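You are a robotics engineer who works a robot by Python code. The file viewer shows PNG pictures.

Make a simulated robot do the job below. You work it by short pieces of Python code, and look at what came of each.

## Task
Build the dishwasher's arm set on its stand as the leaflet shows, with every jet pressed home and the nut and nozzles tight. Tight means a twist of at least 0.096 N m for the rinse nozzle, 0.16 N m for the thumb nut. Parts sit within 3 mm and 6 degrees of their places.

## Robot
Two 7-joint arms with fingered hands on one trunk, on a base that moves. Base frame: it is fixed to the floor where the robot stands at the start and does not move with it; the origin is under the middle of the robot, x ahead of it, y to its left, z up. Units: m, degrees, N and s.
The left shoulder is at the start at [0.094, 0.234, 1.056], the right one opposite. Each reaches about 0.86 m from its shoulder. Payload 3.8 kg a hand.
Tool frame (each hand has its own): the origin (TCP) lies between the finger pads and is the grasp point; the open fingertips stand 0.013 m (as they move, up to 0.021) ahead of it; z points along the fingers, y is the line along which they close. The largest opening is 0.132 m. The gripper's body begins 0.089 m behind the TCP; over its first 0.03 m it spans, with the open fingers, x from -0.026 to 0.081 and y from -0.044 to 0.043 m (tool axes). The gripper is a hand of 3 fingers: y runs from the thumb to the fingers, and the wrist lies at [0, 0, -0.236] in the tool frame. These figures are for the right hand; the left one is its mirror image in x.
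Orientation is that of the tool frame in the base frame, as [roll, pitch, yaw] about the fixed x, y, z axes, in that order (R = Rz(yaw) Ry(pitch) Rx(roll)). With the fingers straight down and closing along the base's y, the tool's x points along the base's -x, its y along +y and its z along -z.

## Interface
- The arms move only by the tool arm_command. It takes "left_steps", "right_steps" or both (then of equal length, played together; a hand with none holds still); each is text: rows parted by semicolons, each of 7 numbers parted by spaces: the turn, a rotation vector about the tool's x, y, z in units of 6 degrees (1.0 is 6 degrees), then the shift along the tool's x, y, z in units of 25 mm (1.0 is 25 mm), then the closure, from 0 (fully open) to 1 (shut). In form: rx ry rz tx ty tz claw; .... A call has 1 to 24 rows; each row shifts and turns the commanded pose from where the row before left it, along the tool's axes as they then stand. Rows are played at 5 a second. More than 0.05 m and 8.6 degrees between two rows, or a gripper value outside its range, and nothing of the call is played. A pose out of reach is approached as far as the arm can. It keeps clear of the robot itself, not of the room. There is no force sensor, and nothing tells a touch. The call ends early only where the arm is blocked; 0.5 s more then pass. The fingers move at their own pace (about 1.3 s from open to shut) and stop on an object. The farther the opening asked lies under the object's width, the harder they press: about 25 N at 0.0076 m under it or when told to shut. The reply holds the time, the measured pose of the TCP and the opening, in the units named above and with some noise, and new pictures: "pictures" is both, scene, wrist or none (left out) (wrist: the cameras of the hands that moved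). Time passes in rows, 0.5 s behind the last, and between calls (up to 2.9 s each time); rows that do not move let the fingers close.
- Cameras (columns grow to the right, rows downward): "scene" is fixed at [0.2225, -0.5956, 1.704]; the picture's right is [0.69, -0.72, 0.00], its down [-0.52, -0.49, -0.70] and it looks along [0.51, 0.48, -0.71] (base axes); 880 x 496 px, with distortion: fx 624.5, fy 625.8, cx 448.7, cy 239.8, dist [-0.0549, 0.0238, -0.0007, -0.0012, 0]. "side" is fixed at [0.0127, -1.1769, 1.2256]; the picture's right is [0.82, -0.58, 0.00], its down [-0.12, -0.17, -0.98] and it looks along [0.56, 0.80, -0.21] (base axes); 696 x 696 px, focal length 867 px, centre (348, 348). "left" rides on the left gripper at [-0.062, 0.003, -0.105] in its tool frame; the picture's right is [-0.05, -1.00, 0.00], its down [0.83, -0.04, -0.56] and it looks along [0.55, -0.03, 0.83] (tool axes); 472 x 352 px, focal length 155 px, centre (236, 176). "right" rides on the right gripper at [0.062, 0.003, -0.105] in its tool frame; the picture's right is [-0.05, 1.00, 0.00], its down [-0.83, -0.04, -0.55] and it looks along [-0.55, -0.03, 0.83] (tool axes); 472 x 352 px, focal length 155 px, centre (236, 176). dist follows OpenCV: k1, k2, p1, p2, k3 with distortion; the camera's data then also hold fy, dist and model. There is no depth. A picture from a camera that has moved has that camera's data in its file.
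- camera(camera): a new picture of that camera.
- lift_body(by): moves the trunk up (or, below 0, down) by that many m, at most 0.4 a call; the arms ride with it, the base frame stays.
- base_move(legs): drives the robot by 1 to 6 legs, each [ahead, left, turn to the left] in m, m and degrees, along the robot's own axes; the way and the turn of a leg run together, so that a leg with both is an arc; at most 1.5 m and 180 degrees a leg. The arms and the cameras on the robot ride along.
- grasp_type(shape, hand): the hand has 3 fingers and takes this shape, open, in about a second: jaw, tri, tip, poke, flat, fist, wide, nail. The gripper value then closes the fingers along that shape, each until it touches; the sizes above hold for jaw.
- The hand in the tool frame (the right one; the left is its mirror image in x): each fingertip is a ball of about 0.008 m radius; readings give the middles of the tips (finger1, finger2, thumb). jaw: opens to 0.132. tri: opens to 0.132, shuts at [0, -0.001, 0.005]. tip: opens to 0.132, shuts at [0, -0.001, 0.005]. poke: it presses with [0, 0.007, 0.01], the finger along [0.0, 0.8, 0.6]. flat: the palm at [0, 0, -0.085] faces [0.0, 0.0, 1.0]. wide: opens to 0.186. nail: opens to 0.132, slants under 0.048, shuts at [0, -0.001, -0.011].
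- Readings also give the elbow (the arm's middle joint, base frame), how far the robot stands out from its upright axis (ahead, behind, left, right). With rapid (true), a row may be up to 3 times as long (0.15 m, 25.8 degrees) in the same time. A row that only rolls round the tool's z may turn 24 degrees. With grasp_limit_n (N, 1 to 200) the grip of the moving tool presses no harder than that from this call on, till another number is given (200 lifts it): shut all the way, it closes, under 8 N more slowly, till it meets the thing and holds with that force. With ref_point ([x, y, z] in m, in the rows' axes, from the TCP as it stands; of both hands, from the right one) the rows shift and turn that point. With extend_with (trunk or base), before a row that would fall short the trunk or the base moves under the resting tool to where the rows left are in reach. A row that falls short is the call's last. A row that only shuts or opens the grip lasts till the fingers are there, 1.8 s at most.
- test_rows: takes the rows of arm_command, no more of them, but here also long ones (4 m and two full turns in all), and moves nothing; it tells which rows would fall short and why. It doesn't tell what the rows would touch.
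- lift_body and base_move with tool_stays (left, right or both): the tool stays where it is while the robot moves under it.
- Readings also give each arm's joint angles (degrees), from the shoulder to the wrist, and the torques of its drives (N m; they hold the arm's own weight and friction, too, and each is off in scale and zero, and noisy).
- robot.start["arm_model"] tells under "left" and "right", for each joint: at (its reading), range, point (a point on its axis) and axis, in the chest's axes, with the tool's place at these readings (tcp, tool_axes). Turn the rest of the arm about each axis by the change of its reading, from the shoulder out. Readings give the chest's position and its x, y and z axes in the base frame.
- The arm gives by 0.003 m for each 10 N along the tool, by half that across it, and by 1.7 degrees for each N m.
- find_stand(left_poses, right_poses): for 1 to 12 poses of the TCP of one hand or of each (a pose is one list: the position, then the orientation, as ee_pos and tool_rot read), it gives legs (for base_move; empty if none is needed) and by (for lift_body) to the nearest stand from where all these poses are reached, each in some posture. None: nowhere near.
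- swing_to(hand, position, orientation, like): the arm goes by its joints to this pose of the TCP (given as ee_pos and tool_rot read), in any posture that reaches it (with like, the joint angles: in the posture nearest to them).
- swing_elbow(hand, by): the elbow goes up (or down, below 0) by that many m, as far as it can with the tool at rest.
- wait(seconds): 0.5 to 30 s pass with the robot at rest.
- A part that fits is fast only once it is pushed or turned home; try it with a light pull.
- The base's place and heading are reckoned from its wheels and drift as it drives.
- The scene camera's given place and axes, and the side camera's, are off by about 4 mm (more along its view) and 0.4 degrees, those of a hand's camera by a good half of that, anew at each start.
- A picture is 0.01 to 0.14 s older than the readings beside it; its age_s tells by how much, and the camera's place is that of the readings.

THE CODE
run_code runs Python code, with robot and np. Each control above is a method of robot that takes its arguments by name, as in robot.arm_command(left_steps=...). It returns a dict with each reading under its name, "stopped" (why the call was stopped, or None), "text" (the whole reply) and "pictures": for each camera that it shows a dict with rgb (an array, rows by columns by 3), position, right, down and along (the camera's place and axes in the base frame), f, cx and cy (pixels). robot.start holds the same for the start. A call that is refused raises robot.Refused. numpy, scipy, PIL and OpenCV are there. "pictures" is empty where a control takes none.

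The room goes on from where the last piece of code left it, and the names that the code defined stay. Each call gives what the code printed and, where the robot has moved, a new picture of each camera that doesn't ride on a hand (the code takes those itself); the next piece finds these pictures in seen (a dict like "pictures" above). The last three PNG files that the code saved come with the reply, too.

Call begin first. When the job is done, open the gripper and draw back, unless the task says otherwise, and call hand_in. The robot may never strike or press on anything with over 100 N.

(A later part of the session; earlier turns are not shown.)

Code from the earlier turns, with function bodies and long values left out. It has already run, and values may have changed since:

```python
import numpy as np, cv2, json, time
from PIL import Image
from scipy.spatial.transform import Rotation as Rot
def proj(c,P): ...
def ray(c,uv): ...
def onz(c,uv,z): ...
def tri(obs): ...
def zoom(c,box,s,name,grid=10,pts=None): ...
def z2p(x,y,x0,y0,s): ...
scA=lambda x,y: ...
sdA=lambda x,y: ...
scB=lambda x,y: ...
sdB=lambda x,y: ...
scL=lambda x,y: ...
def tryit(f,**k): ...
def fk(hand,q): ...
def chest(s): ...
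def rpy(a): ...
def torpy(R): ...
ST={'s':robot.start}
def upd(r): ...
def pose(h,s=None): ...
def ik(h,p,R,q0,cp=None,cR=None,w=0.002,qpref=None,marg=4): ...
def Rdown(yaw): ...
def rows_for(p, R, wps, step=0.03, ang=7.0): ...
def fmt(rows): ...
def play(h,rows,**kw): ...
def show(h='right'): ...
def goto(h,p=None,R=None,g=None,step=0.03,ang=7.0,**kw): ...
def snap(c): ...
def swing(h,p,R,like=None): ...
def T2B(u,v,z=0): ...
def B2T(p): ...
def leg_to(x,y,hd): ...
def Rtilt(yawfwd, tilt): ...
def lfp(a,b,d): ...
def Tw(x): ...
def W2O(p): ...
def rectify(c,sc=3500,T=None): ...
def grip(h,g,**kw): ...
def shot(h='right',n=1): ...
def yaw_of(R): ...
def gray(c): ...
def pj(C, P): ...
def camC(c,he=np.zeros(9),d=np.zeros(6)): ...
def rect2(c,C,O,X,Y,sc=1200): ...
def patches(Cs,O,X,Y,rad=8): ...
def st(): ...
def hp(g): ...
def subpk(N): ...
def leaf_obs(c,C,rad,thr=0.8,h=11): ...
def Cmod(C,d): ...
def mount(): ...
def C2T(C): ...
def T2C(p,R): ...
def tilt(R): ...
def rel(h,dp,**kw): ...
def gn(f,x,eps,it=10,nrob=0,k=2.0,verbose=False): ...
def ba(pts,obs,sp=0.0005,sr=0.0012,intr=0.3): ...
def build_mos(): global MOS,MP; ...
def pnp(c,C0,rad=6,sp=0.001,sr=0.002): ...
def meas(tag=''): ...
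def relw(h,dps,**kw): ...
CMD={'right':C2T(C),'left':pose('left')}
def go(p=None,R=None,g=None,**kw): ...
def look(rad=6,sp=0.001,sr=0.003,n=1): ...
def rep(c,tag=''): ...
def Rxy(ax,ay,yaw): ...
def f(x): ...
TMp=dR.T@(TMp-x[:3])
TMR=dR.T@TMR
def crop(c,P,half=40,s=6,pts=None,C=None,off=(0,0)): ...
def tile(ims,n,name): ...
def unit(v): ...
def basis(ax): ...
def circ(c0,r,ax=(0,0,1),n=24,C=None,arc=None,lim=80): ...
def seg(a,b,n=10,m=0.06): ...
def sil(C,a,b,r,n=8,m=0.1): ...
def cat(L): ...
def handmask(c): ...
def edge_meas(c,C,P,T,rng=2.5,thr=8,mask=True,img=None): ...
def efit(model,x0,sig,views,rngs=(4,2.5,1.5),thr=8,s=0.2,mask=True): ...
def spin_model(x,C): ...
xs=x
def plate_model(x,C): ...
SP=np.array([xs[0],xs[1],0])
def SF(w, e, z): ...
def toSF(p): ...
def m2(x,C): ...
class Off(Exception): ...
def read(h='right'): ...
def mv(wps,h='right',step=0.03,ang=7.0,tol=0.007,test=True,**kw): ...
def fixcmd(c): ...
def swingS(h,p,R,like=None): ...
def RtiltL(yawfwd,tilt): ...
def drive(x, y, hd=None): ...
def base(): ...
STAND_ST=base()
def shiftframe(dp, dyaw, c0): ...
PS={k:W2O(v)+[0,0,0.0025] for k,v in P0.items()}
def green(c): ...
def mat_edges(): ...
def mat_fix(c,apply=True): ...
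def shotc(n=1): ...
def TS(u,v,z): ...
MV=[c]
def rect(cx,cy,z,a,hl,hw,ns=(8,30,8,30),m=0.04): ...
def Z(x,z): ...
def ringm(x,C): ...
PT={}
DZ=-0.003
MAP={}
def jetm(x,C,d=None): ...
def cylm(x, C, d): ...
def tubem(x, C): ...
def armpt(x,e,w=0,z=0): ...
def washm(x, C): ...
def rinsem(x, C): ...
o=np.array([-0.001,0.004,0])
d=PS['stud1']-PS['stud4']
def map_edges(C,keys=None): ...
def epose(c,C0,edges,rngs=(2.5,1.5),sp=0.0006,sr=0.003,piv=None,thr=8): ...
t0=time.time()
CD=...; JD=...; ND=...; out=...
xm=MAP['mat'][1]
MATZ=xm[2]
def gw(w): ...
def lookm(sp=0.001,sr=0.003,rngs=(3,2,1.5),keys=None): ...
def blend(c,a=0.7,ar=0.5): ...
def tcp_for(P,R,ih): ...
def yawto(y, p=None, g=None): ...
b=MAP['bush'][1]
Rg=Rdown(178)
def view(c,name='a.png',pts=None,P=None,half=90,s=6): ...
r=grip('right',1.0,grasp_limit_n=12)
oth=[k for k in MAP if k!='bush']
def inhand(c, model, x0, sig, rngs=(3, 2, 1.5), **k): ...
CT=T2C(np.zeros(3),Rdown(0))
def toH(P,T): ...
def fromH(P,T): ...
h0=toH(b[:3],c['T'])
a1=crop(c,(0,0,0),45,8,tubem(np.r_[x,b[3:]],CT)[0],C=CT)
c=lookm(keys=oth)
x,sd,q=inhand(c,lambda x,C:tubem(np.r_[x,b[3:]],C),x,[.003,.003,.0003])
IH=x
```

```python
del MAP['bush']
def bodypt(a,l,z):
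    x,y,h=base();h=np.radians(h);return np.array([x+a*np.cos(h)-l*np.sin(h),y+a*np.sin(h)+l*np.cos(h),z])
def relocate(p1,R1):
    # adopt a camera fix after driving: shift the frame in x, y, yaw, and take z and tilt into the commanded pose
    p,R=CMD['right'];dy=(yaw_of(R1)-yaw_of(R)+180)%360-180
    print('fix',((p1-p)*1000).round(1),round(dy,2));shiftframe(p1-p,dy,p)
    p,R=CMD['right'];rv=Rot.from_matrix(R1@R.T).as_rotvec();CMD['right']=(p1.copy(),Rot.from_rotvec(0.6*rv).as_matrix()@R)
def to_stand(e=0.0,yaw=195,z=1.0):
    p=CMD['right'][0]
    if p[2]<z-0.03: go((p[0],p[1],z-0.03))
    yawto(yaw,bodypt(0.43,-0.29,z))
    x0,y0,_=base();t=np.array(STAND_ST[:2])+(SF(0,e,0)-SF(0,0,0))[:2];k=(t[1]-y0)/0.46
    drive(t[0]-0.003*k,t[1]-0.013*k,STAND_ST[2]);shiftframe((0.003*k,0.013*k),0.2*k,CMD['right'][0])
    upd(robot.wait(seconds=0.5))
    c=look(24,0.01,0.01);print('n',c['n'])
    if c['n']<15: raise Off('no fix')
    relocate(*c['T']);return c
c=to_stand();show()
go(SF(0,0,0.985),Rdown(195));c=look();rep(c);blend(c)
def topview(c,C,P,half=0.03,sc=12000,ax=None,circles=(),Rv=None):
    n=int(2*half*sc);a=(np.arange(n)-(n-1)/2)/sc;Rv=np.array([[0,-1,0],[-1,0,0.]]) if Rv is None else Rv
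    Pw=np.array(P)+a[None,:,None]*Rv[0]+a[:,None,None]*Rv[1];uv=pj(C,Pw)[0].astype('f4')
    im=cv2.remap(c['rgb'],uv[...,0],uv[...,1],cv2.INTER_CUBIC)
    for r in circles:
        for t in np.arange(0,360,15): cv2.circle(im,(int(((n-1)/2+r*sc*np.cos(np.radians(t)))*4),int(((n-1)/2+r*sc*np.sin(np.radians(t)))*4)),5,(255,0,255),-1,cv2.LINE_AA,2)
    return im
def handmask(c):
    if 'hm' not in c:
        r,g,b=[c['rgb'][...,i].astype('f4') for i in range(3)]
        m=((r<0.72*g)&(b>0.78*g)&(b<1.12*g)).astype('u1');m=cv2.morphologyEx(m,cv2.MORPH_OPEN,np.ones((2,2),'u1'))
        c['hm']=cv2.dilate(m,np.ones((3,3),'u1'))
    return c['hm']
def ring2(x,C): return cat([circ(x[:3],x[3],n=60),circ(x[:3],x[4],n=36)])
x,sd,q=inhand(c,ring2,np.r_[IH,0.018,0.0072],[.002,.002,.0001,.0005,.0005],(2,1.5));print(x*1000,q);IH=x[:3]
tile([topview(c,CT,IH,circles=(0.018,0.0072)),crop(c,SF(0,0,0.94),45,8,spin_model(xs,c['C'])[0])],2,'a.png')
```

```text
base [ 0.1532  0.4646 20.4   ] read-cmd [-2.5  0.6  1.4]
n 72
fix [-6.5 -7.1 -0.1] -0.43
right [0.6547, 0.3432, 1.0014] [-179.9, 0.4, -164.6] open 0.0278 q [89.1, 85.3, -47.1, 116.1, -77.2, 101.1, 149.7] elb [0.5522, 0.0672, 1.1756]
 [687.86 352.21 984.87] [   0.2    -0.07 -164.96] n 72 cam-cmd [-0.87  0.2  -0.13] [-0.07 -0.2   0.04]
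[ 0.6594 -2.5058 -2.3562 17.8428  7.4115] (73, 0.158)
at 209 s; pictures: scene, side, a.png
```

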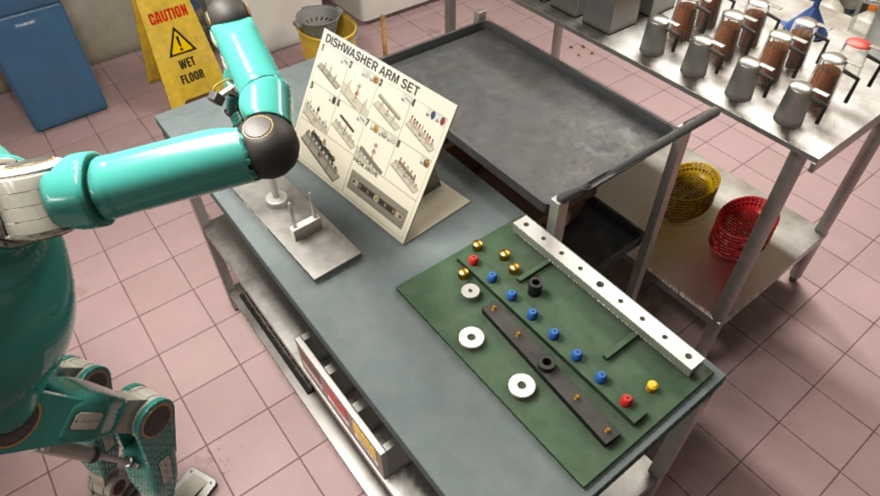

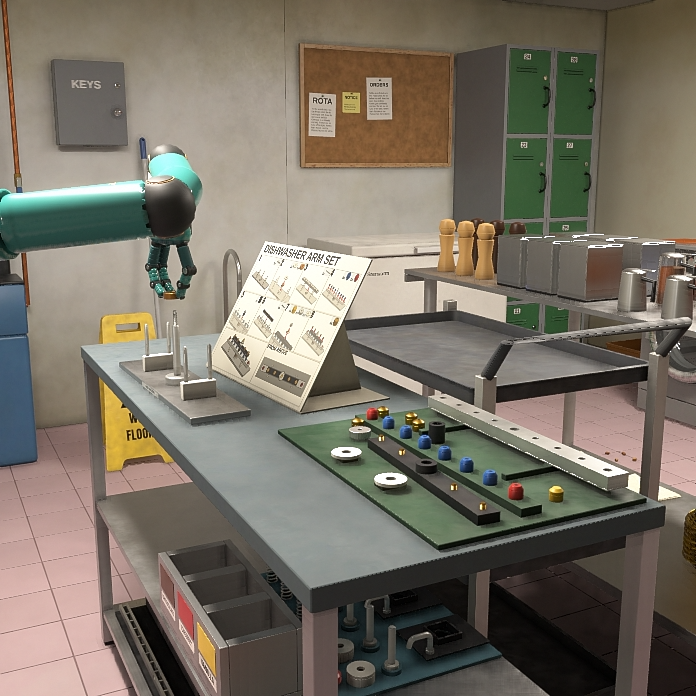

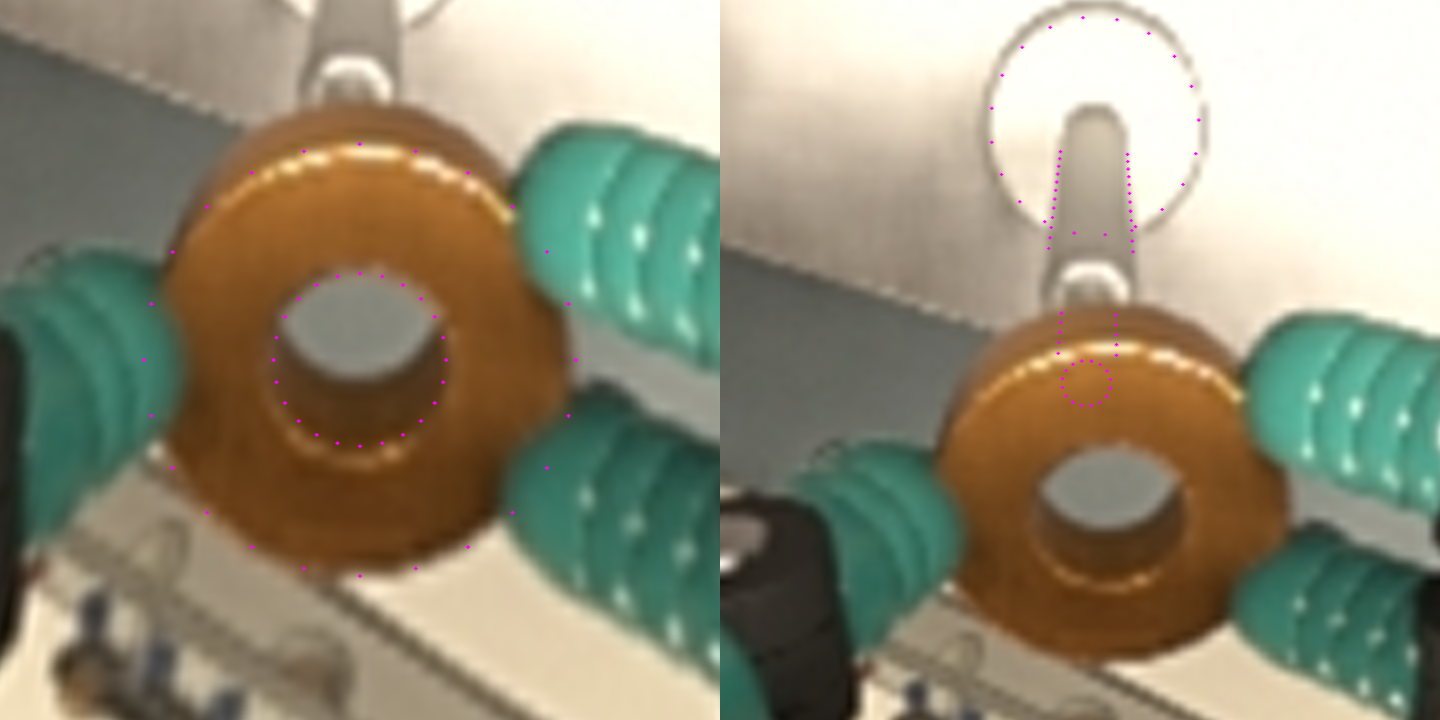

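```python
def H2T(ih): return np.array([ih[0],-ih[1],-ih[2]])
def part_to(P,R=None,step=0.008,**kw):
    R=Rg if R is None else R
    return go(tcp_for(P,R,H2T(IH)),R,step=step,**kw)
def chk(P,tag='',lk=None,a=0.7,az=None):
    c=(lk or look)();e=fromH(IH,c['T'])-np.array(P)
    print(tag,'part err',(e*1000).round(2),'tilt',tilt(c['T'][1])[:2].round(2),'n',c['n'],'open',c['open'],'tq',ST['s']['right_joint torques'])
    p,R=CMD['right'];d=c['T'][0]-p;CMD['right']=(p+d*np.array([a,a,a if az is None else az]),R)
    return c
Rg=Rdown(195);ims=[]
for z in(0.966,0.950,0.941,0.933):
    P=SF(0,0,z);part_to(P);c=chk(P,z)
    x,sd,q=inhand(c,ring2,np.r_[IH,0.018,0.0074],[.002,.002,.0001,.0005,.0005],(2,1.5));print('   ih',x*1000,q)
    ims.append(crop(c,P,35,8,spin_model(xs,c['C'])[0]))
tile(ims,2,'a.png')
```

```text
0.966 part err [ 0.08 -0.54 -0.58] tilt [ 0.33 -0.09] n 66 open 0.0278 tq [11.82, 5.28, 5.05, -1.02, -0.07, 0.0, -0.08]
   ih [ 0.6238 -2.4908 -2.357  17.8716  7.4129] (71, 0.147)
0.95 part err [ 0.12 -0.61  0.21] tilt [ 0.34 -0.08] n 60 open 0.0278 tq [11.92, 4.77, 5.02, -0.95, 0.02, 0.02, -0.14]
   ih [ 0.5988 -2.4872 -2.3568 17.9095  7.3916] (75, 0.146)
0.941 part err [0.12 0.86 0.08] tilt [ 0.32 -0.03] n 56 open 0.0278 tq [11.69, 5.5, 5.16, -0.78, -0.03, 0.0, -0.07]
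   ih [ 0.6031 -2.4665 -2.3568 17.883   7.4565] (69, 0.164)
0.933 part err [ 0.18 -0.65  0.43] tilt [ 0.28 -0.1 ] n 51 open 0.0278 tq [12.19, 4.95, 5.14, -1.16, 0.0, 0.03, -0.18]
   ih [ 0.7601 -2.5977 -2.3582 17.7486  7.3554] (60, 0.172)
at 212 s; pictures: scene, side, a.png
```

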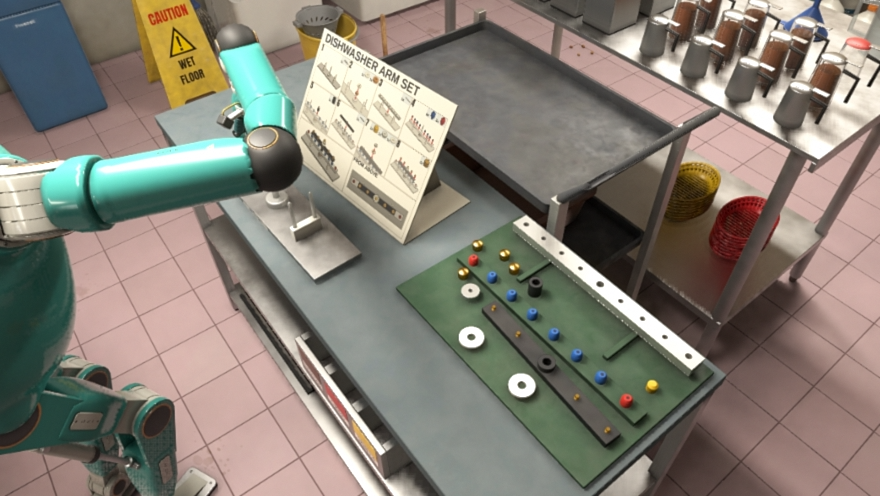

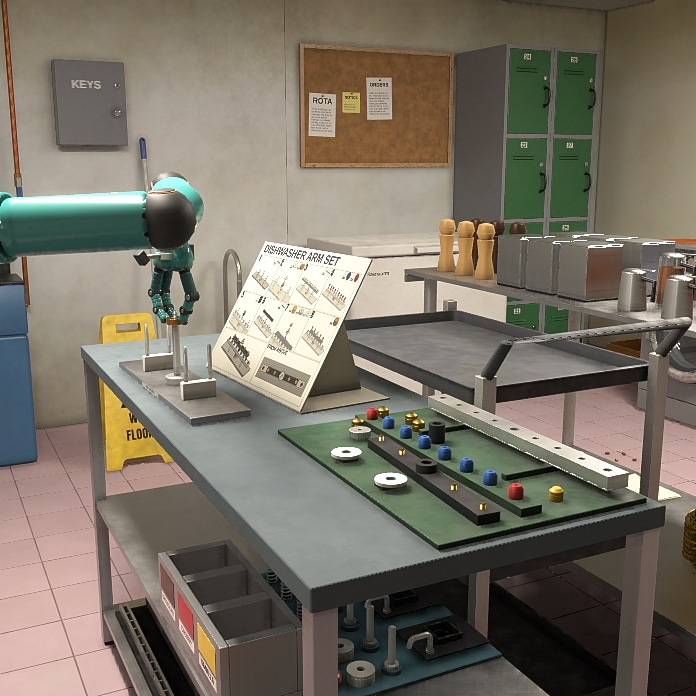

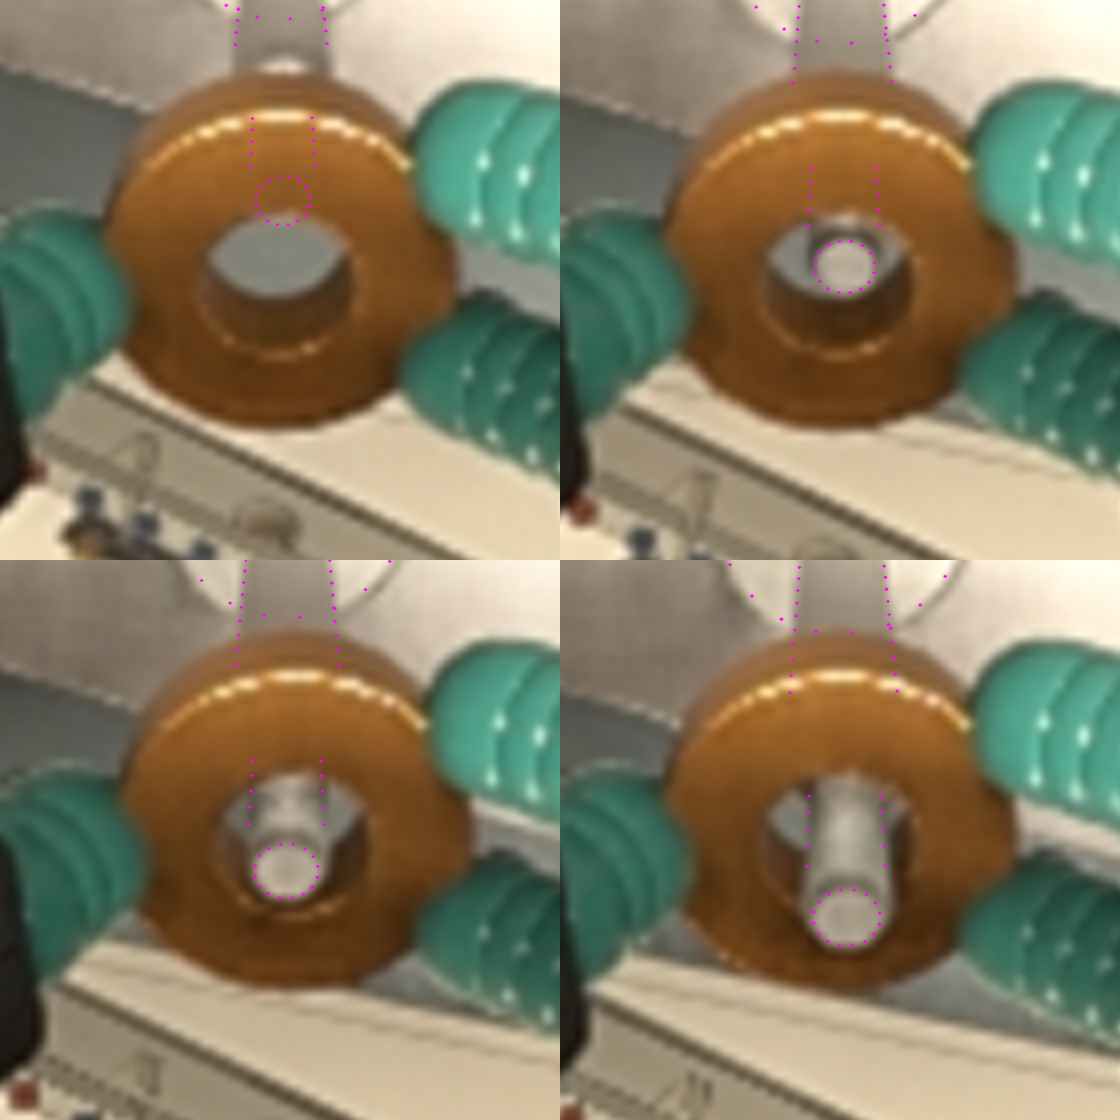

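```python
ims=[]
for z in(0.929,0.924,0.915,0.895):
    P=SF(0,0,z);part_to(P,step=0.004);c=chk(P,z,a=0.35,az=0)
    x,sd,q=inhand(c,ring2,np.r_[IH,0.018,0.0074],[.002,.002,.0001,.0005,.0005],(2,1.5));print('   ih',x*1000,q)
    ims.append(crop(c,P,35,8,spin_model(xs,c['C'])[0]))
    if fromH(IH,c['T'])[2]-z>0.002 or np.linalg.norm(x[:2]-IH[:2])>0.0015: print('caught');break
tile(ims,2,'a.png')
```

```text
0.929 part err [-0.21  0.38  0.48] tilt [ 0.33 -0.05] n 52 open 0.0278 tq [11.57, 4.83, 4.98, -1.33, -0.13, 0.0, -0.19]
   ih [ 0.8675 -2.6572 -2.3594 17.6486  7.223 ] (67, 0.177)
0.924 part err [ 0.05  0.32 -0.02] tilt [ 0.26 -0.05] n 51 open 0.0278 tq [11.84, 5.03, 5.12, -0.62, -0.1, 0.02, -0.13]
   ih [ 0.7694 -2.4755 -2.3581 17.7105  7.4739] (61, 0.184)
0.915 part err [ 0.   -0.02  0.45] tilt [ 0.27 -0.08] n 47 open 0.0278 tq [11.66, 5.37, 5.06, -0.45, -0.11, 0.0, -0.14]
   ih [ 0.5925 -2.5763 -2.3582 17.8428  7.0407] (53, 0.169)
0.895 part err [-0.01  0.13  0.25] tilt [ 0.3  -0.04] n 44 open 0.0278 tq [11.98, 5.39, 5.15, -0.27, -0.08, -0.01, -0.12]
   ih [ 0.5587 -2.3235 -2.3588 17.8545  6.7173] (55, 0.204)
at 216 s; pictures: scene, side, a.png
```

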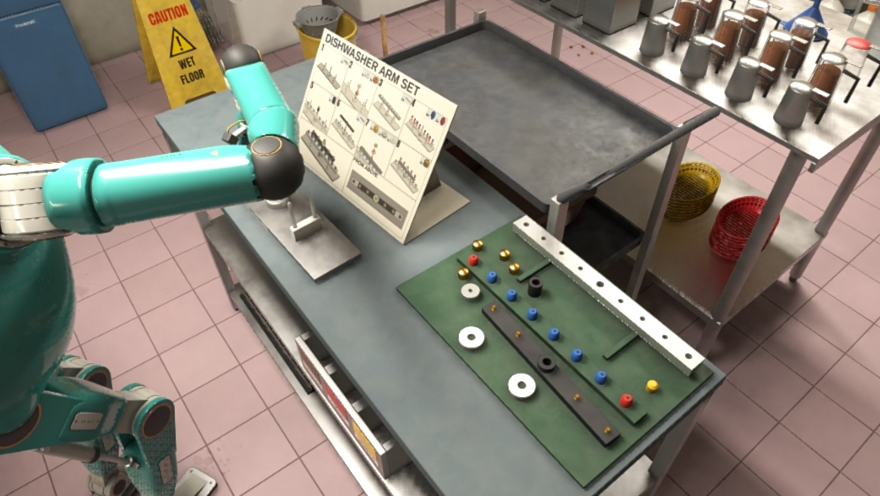

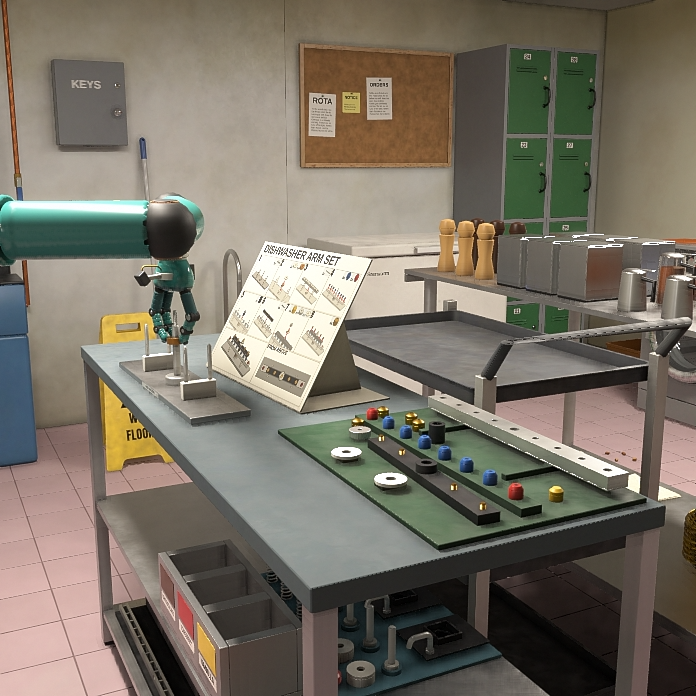

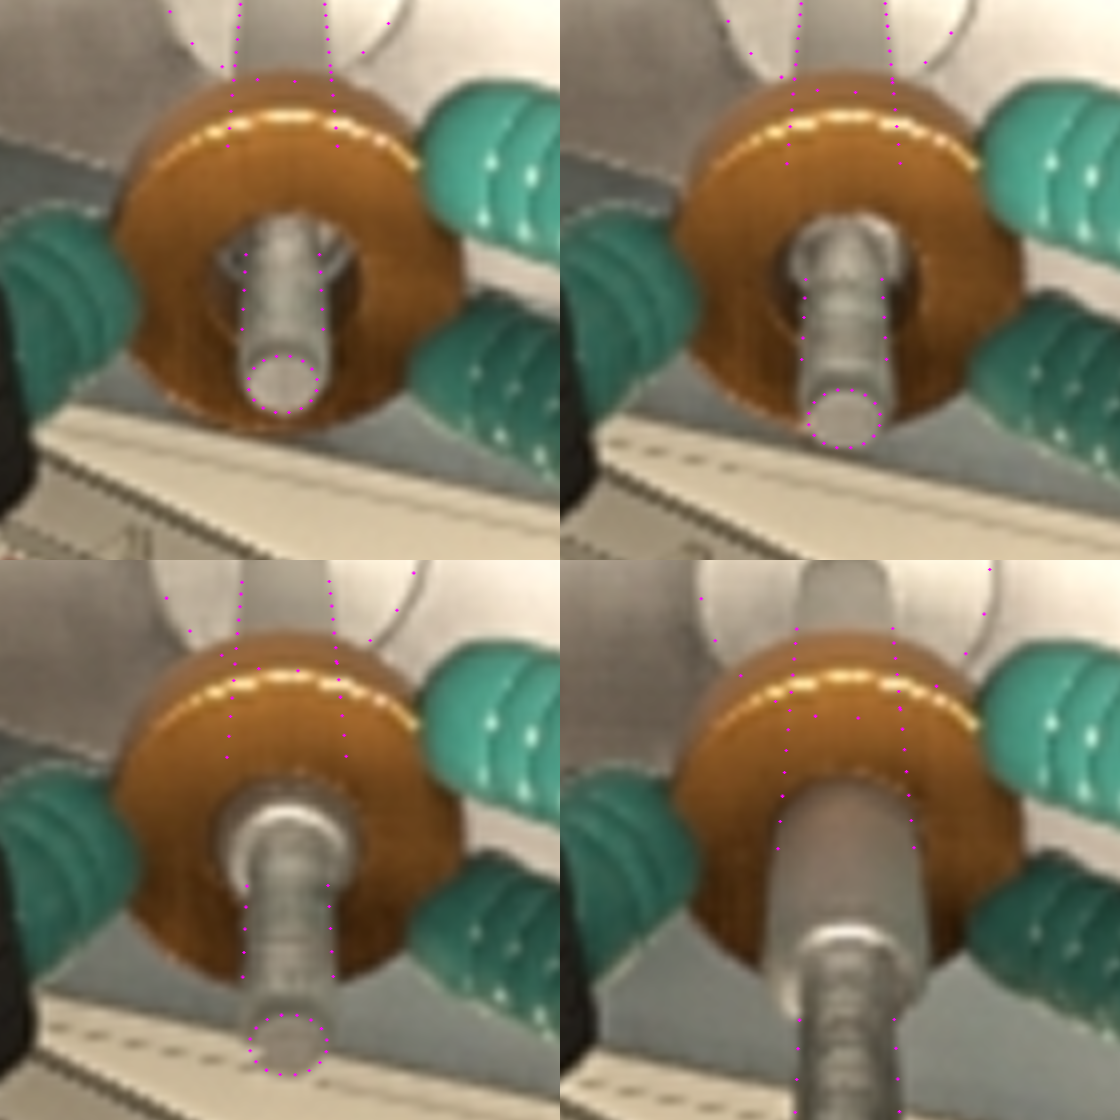

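```python
P=SF(0,0,0.866);part_to(P,step=0.006);c=chk(P,a=0.3,az=0);print(c['T'][0])
s1=snap('side')
grip('right',gw(0.05));upd(robot.wait(seconds=0.5));c2=look();s2=snap('side')
go(CMD['right'][0]+[0,0,0.11],step=0.02)
c=look();rep(c)
x,sd,q=efit(tubem,[SP[0],SP[1],0.8285,0.018,0.0072,0.012],[.0005,.0005,.003,.0002,.0002,.001],[c2,c],(3,2));print(x*1000,q)
Image.fromarray(np.hstack([zoom(s,(130,260,230,400),6,None,0) for s in(s1,s2)])).save('a.png')
tile([crop(k,SF(0,0,0.83),35,8,tubem(x,k['C'])[0]) for k in(c2,c)],2,'b.png')
```

```text
part err [-0.01 -0.07 -0.09] tilt [ 0.24 -0.04] n 23 open 0.0278 tq [11.72, 5.5, 5.06, -0.46, -0.18, 0.02, -0.14]
[0.69   0.3497 0.8683]
 [689.32 349.86 978.4 ] [   0.34   -0.05 -165.02] n 71 cam-cmd [-0.7   0.13  0.04] [-0.05 -0.34 -0.02]
[688.0609 351.598  830.8499  17.9058   7.5137   9.7357] (92, 0.188)
at 221 s; pictures: scene, side, a.png, b.png
```

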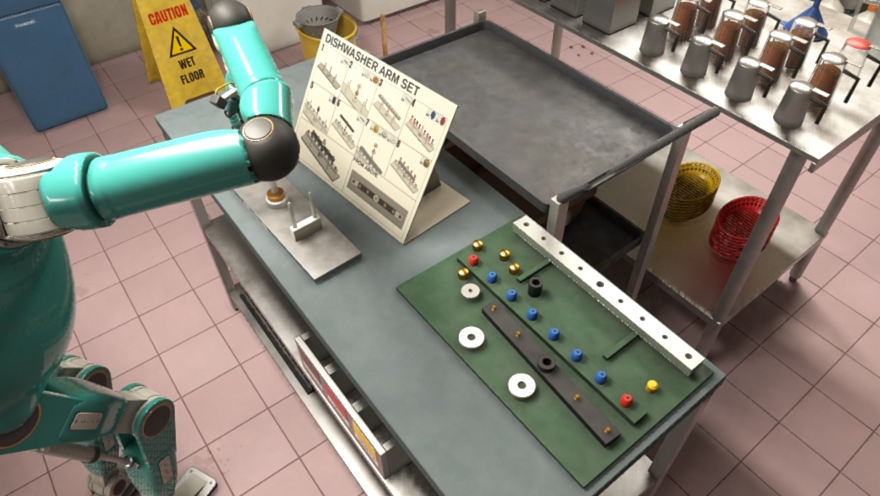

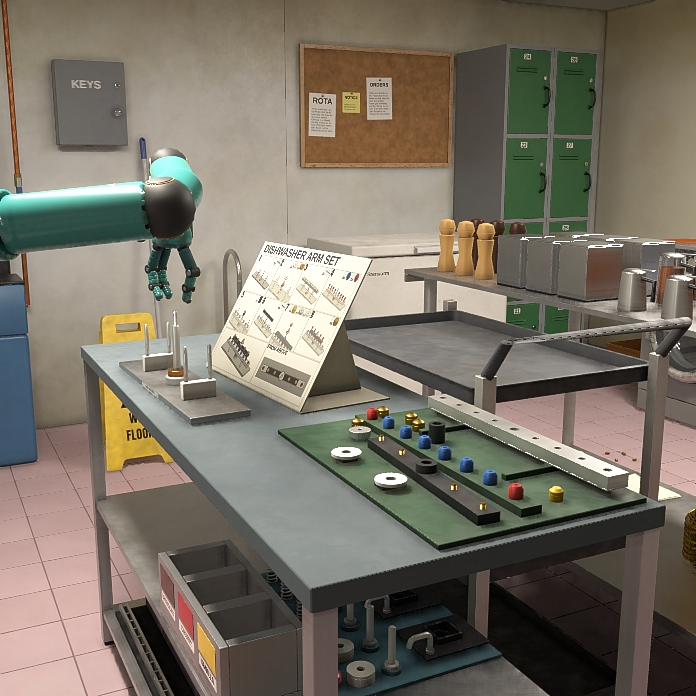

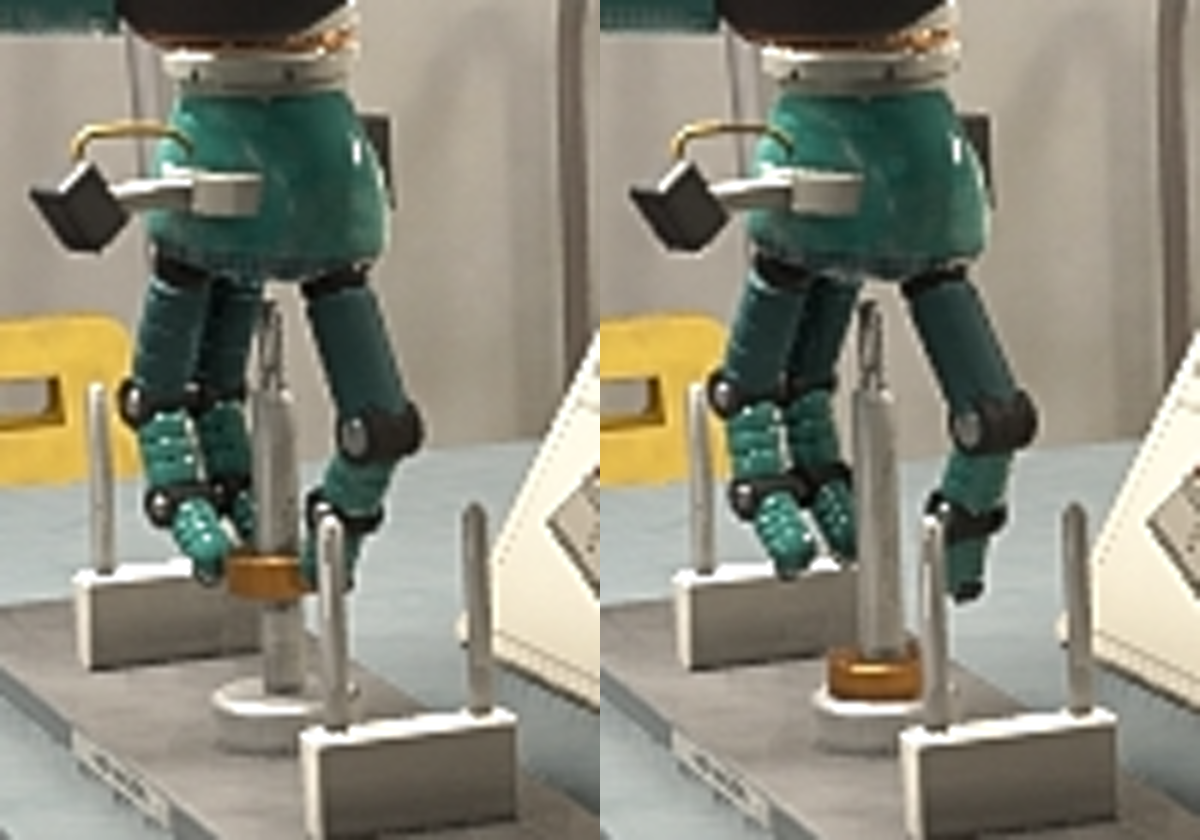

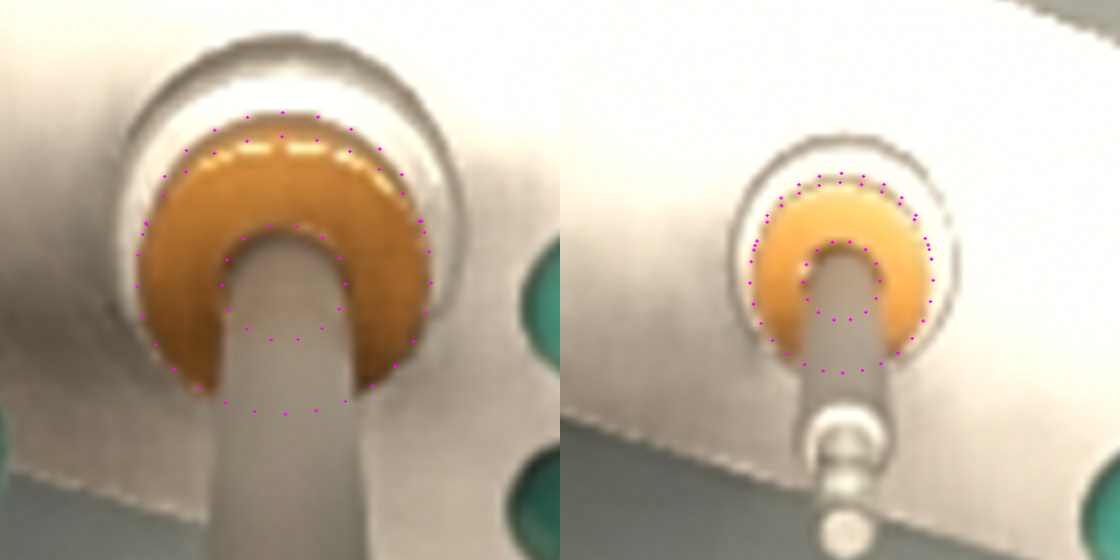

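```python
def to_mat(u=0.21,v=0.05,look_at=(0.80,-0.13,0.94),yaw=185,hd=None):
    p=CMD['right'][0]
    if p[2]<0.975: go((p[0],p[1],0.98))
    yawto(195,bodypt(0.43,-0.29,1.0))
    x0,y0,_=base();t=W2O(T2B(u,v));k=(t[1]-y0)/0.46
    drive(t[0]-0.003*k,t[1]-0.013*k,hd if hd is not None else STAND_ST[2]);shiftframe((0.003*k,0.013*k),0.2*k,CMD['right'][0])
    yawto(yaw,TS(*look_at));upd(robot.wait(seconds=0.5));c=shotc();mat_fix(c)
    c=lookm(0.003,0.005,(4,3,2,1.5));print(c['n']);relocate(*c['T']);return c
def approach(P,R,ih,w,zg,hi=0.035,keys=None):
    # open to w, come over P, correct by camera, go down to TCP height zg
    yawto(yaw_of(R),Z(P,max(zg+0.07,0.88)),gw(w))
    T=lambda z:Z(tcp_for(Z(P,0),R,ih),z)
    go(T(zg+hi),R,step=0.015);c=lookm(0.002,keys=keys);rep(c);blend(c,0.9,0.6)
    go(T(zg+0.016),R,step=0.008);c=lookm(keys=keys);rep(c);blend(c,0.5,0.3);return c,T(zg)
def close(f,g=1.0):
    grip('right',g,grasp_limit_n=f)
    for i in range(4):
        o=ST['s']['right_opening'];upd(robot.wait(seconds=0.5))
        if abs(ST['s']['right_opening']-o)<0.0003: break
    print('closed',ST['s']['right_opening'],ST['s']['right_fingertips'])
to_mat(0.17,0.07)
b=MAP['wash2'][1];Rg=Rdown(185)
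c,Tg=approach(b,Rg,(0,0.001,0),0.066,b[2]-0.0028+0.0045)
go(Tg,step=0.006);c=lookm();rep(c)
view(c,pts=map_edges(c['C'])[0],half=70)
zoom(snap('side'),(330,420,450,510),10,'b.png',0)
```

```text
base [ 0.1823  0.0502 20.7   ] read-cmd [ 0.7  0.4 -0.3]
matfix [6.5 1.2] 0.05 89 0.17 [0.06 0.07 0.5 ]
(659, 0.152)
fix [0.6 0.7 0.3] 0.06
 [ 695.22 -314.62  844.6 ] [  -0.13    0.01 -174.84] n (533, 0.204) cam-cmd [-0.65  0.35 -1.85] [0.01 0.13 0.16]
 [ 696.06 -314.71  827.62] [   0.3    -0.05 -175.21] n (498, 0.254) cam-cmd [0.19 0.26 0.16] [-0.05 -0.3  -0.21]
 [ 696.48 -315.51  811.08] [   0.22   -0.03 -175.17] n (454, 0.263) cam-cmd [ 0.61 -0.55 -0.37] [-0.02 -0.13 -0.11]
at 233 s; pictures: scene, side, a.png, b.png
```

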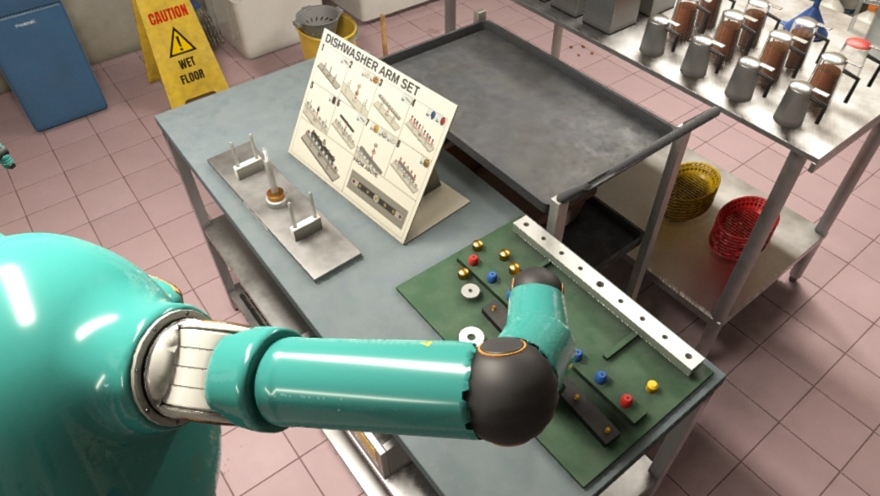

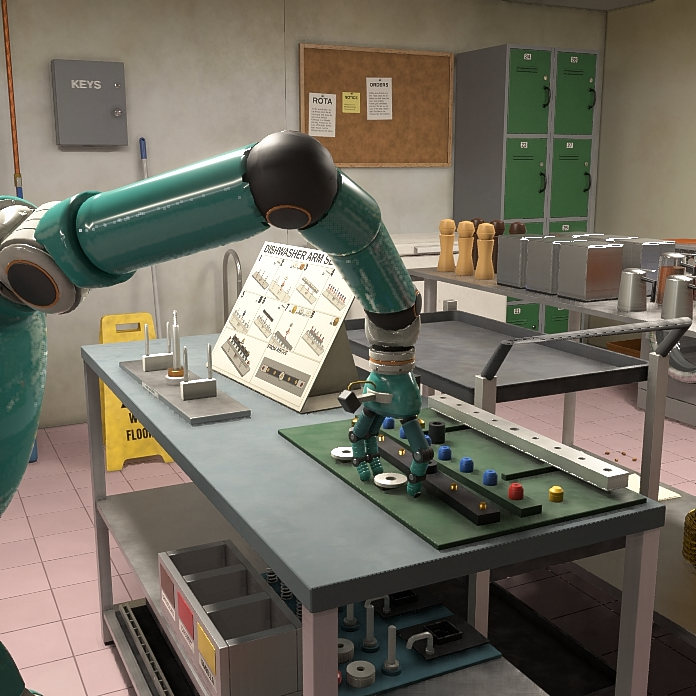

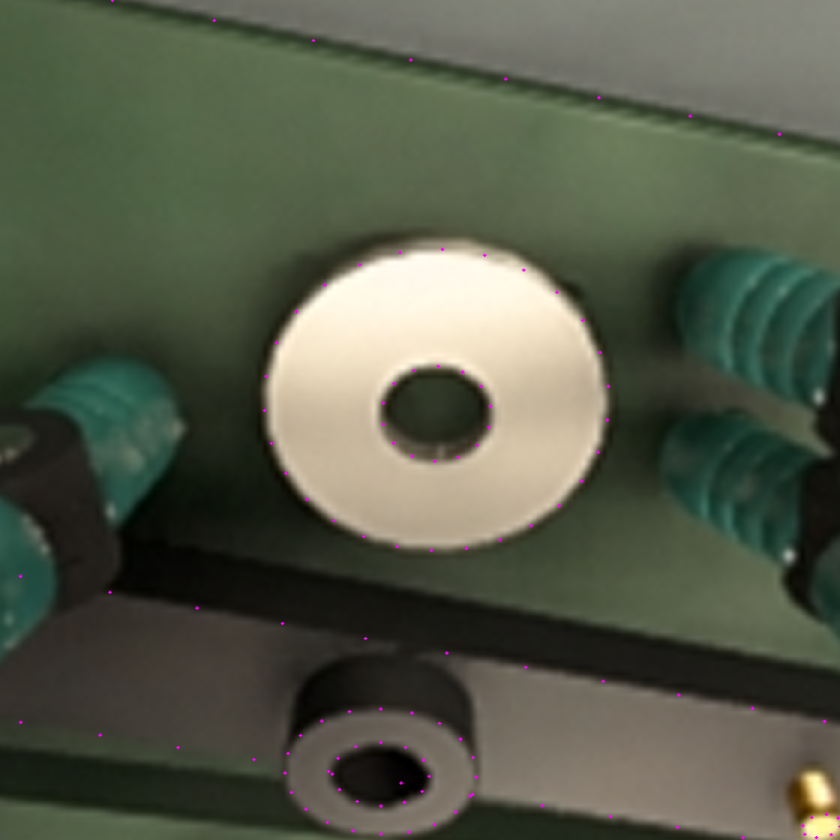

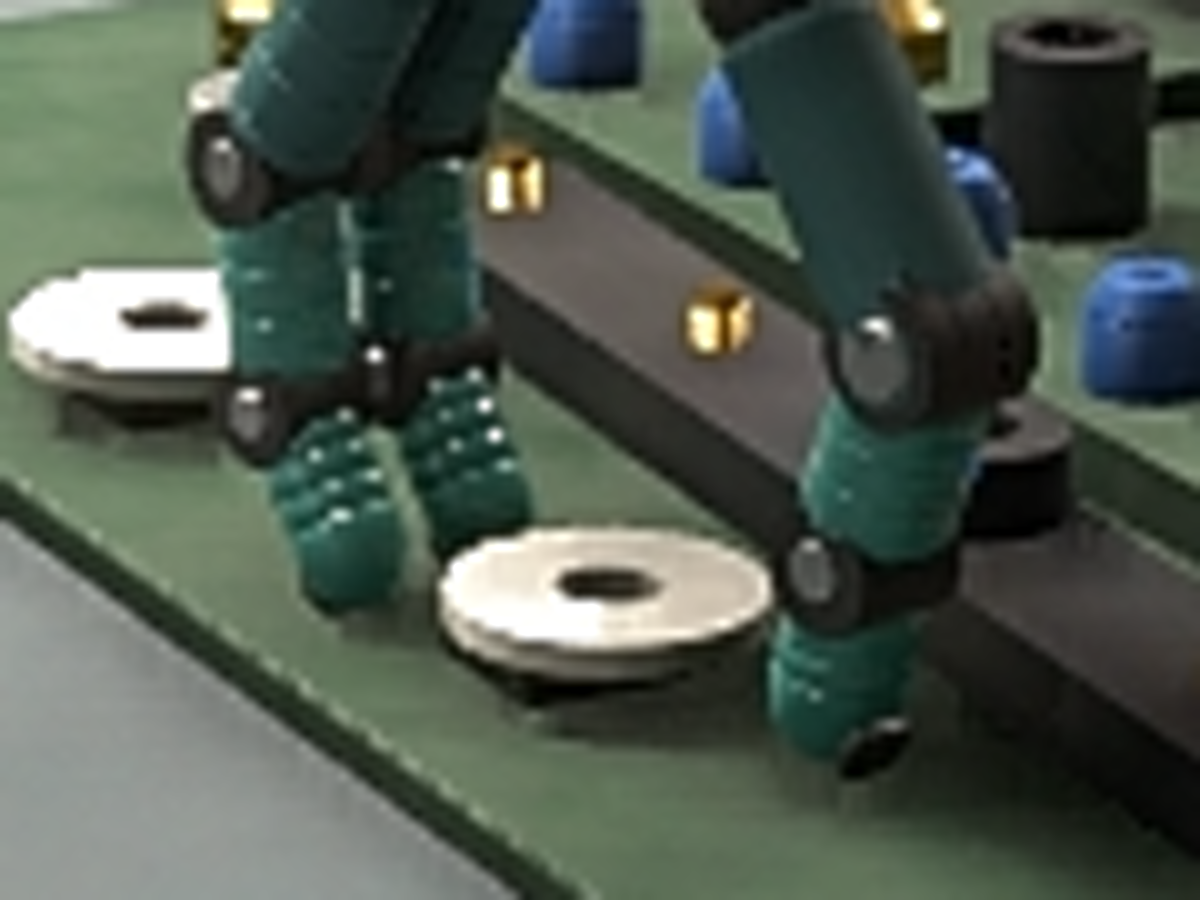

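```python
oth=[k for k in MAP if k!='wash2']
close(8);c=lookm(keys=oth);rep(c)
h0=toH(b[:3],c['T']);print(h0*1000)
def ring3(x,C):
    ax=unit([x[5],x[6],1]);return cat([circ(x[:3],x[3],ax,60),circ(x[:3],x[4],ax,30)])
x,sd,q=inhand(c,ring3,np.r_[h0,0.0222,0.0073,0,0],[.003,.003,.0003,.0005,.0005,.03,.03]);print(x*1000,sd*1000,q)
a1=crop(c,(0,0,0),45,8,ring3(x,CT)[0],C=CT)
go(CMD['right'][0]+[0,0,0.03],step=0.006);c=lookm(keys=oth);rep(c)
x,sd,q=inhand(c,ring3,x,[.003,.003,.001,.00005,.0005,.05,.05]);print(x*1000,q,ST['s']['right_opening'],ST['s']['right_fingertips']);IH=x[:3];XW=x
tile([a1,crop(c,(0,0,0),45,8,ring3(x,CT)[0],C=CT)],2,'a.png')
zoom(snap('side'),(330,420,450,510),10,'b.png',0)
```

```text
closed 0.0357 [[0.013, 0.0277, 0.0048], [-0.0124, 0.0261, 0.0057], [0.0001, -0.0239, 0.0046]]
 [ 696.64 -314.69  811.5 ] [   0.25   -0.02 -175.22] n (429, 0.295) cam-cmd [0.77 0.28 0.05] [-0.01 -0.16 -0.15]
[ 0.8063 -0.7868 -1.7462]
[  1.5534  -3.0641  -1.7455  22.2677   7.3064  -5.4883 -15.298 ] [0.1689 0.0351 0.297  0.0822 0.04   6.1786 5.7805] (73, 0.095)
 [ 696.74 -315.23  841.63] [   0.35   -0.03 -175.2 ] n (487, 0.234) cam-cmd [ 0.87 -0.26  0.18] [-0.01 -0.26 -0.13]
[ 1.4524 -2.8795 -1.8444 22.2663  7.3367 -2.4434 -9.263 ] (70, 0.104) 0.0357 [[0.0115, 0.0273, 0.0046], [-0.0124, 0.0261, 0.0057], [0.0001, -0.0239, 0.0046]]
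at 237 s; pictures: scene, side, a.png, b.png
```

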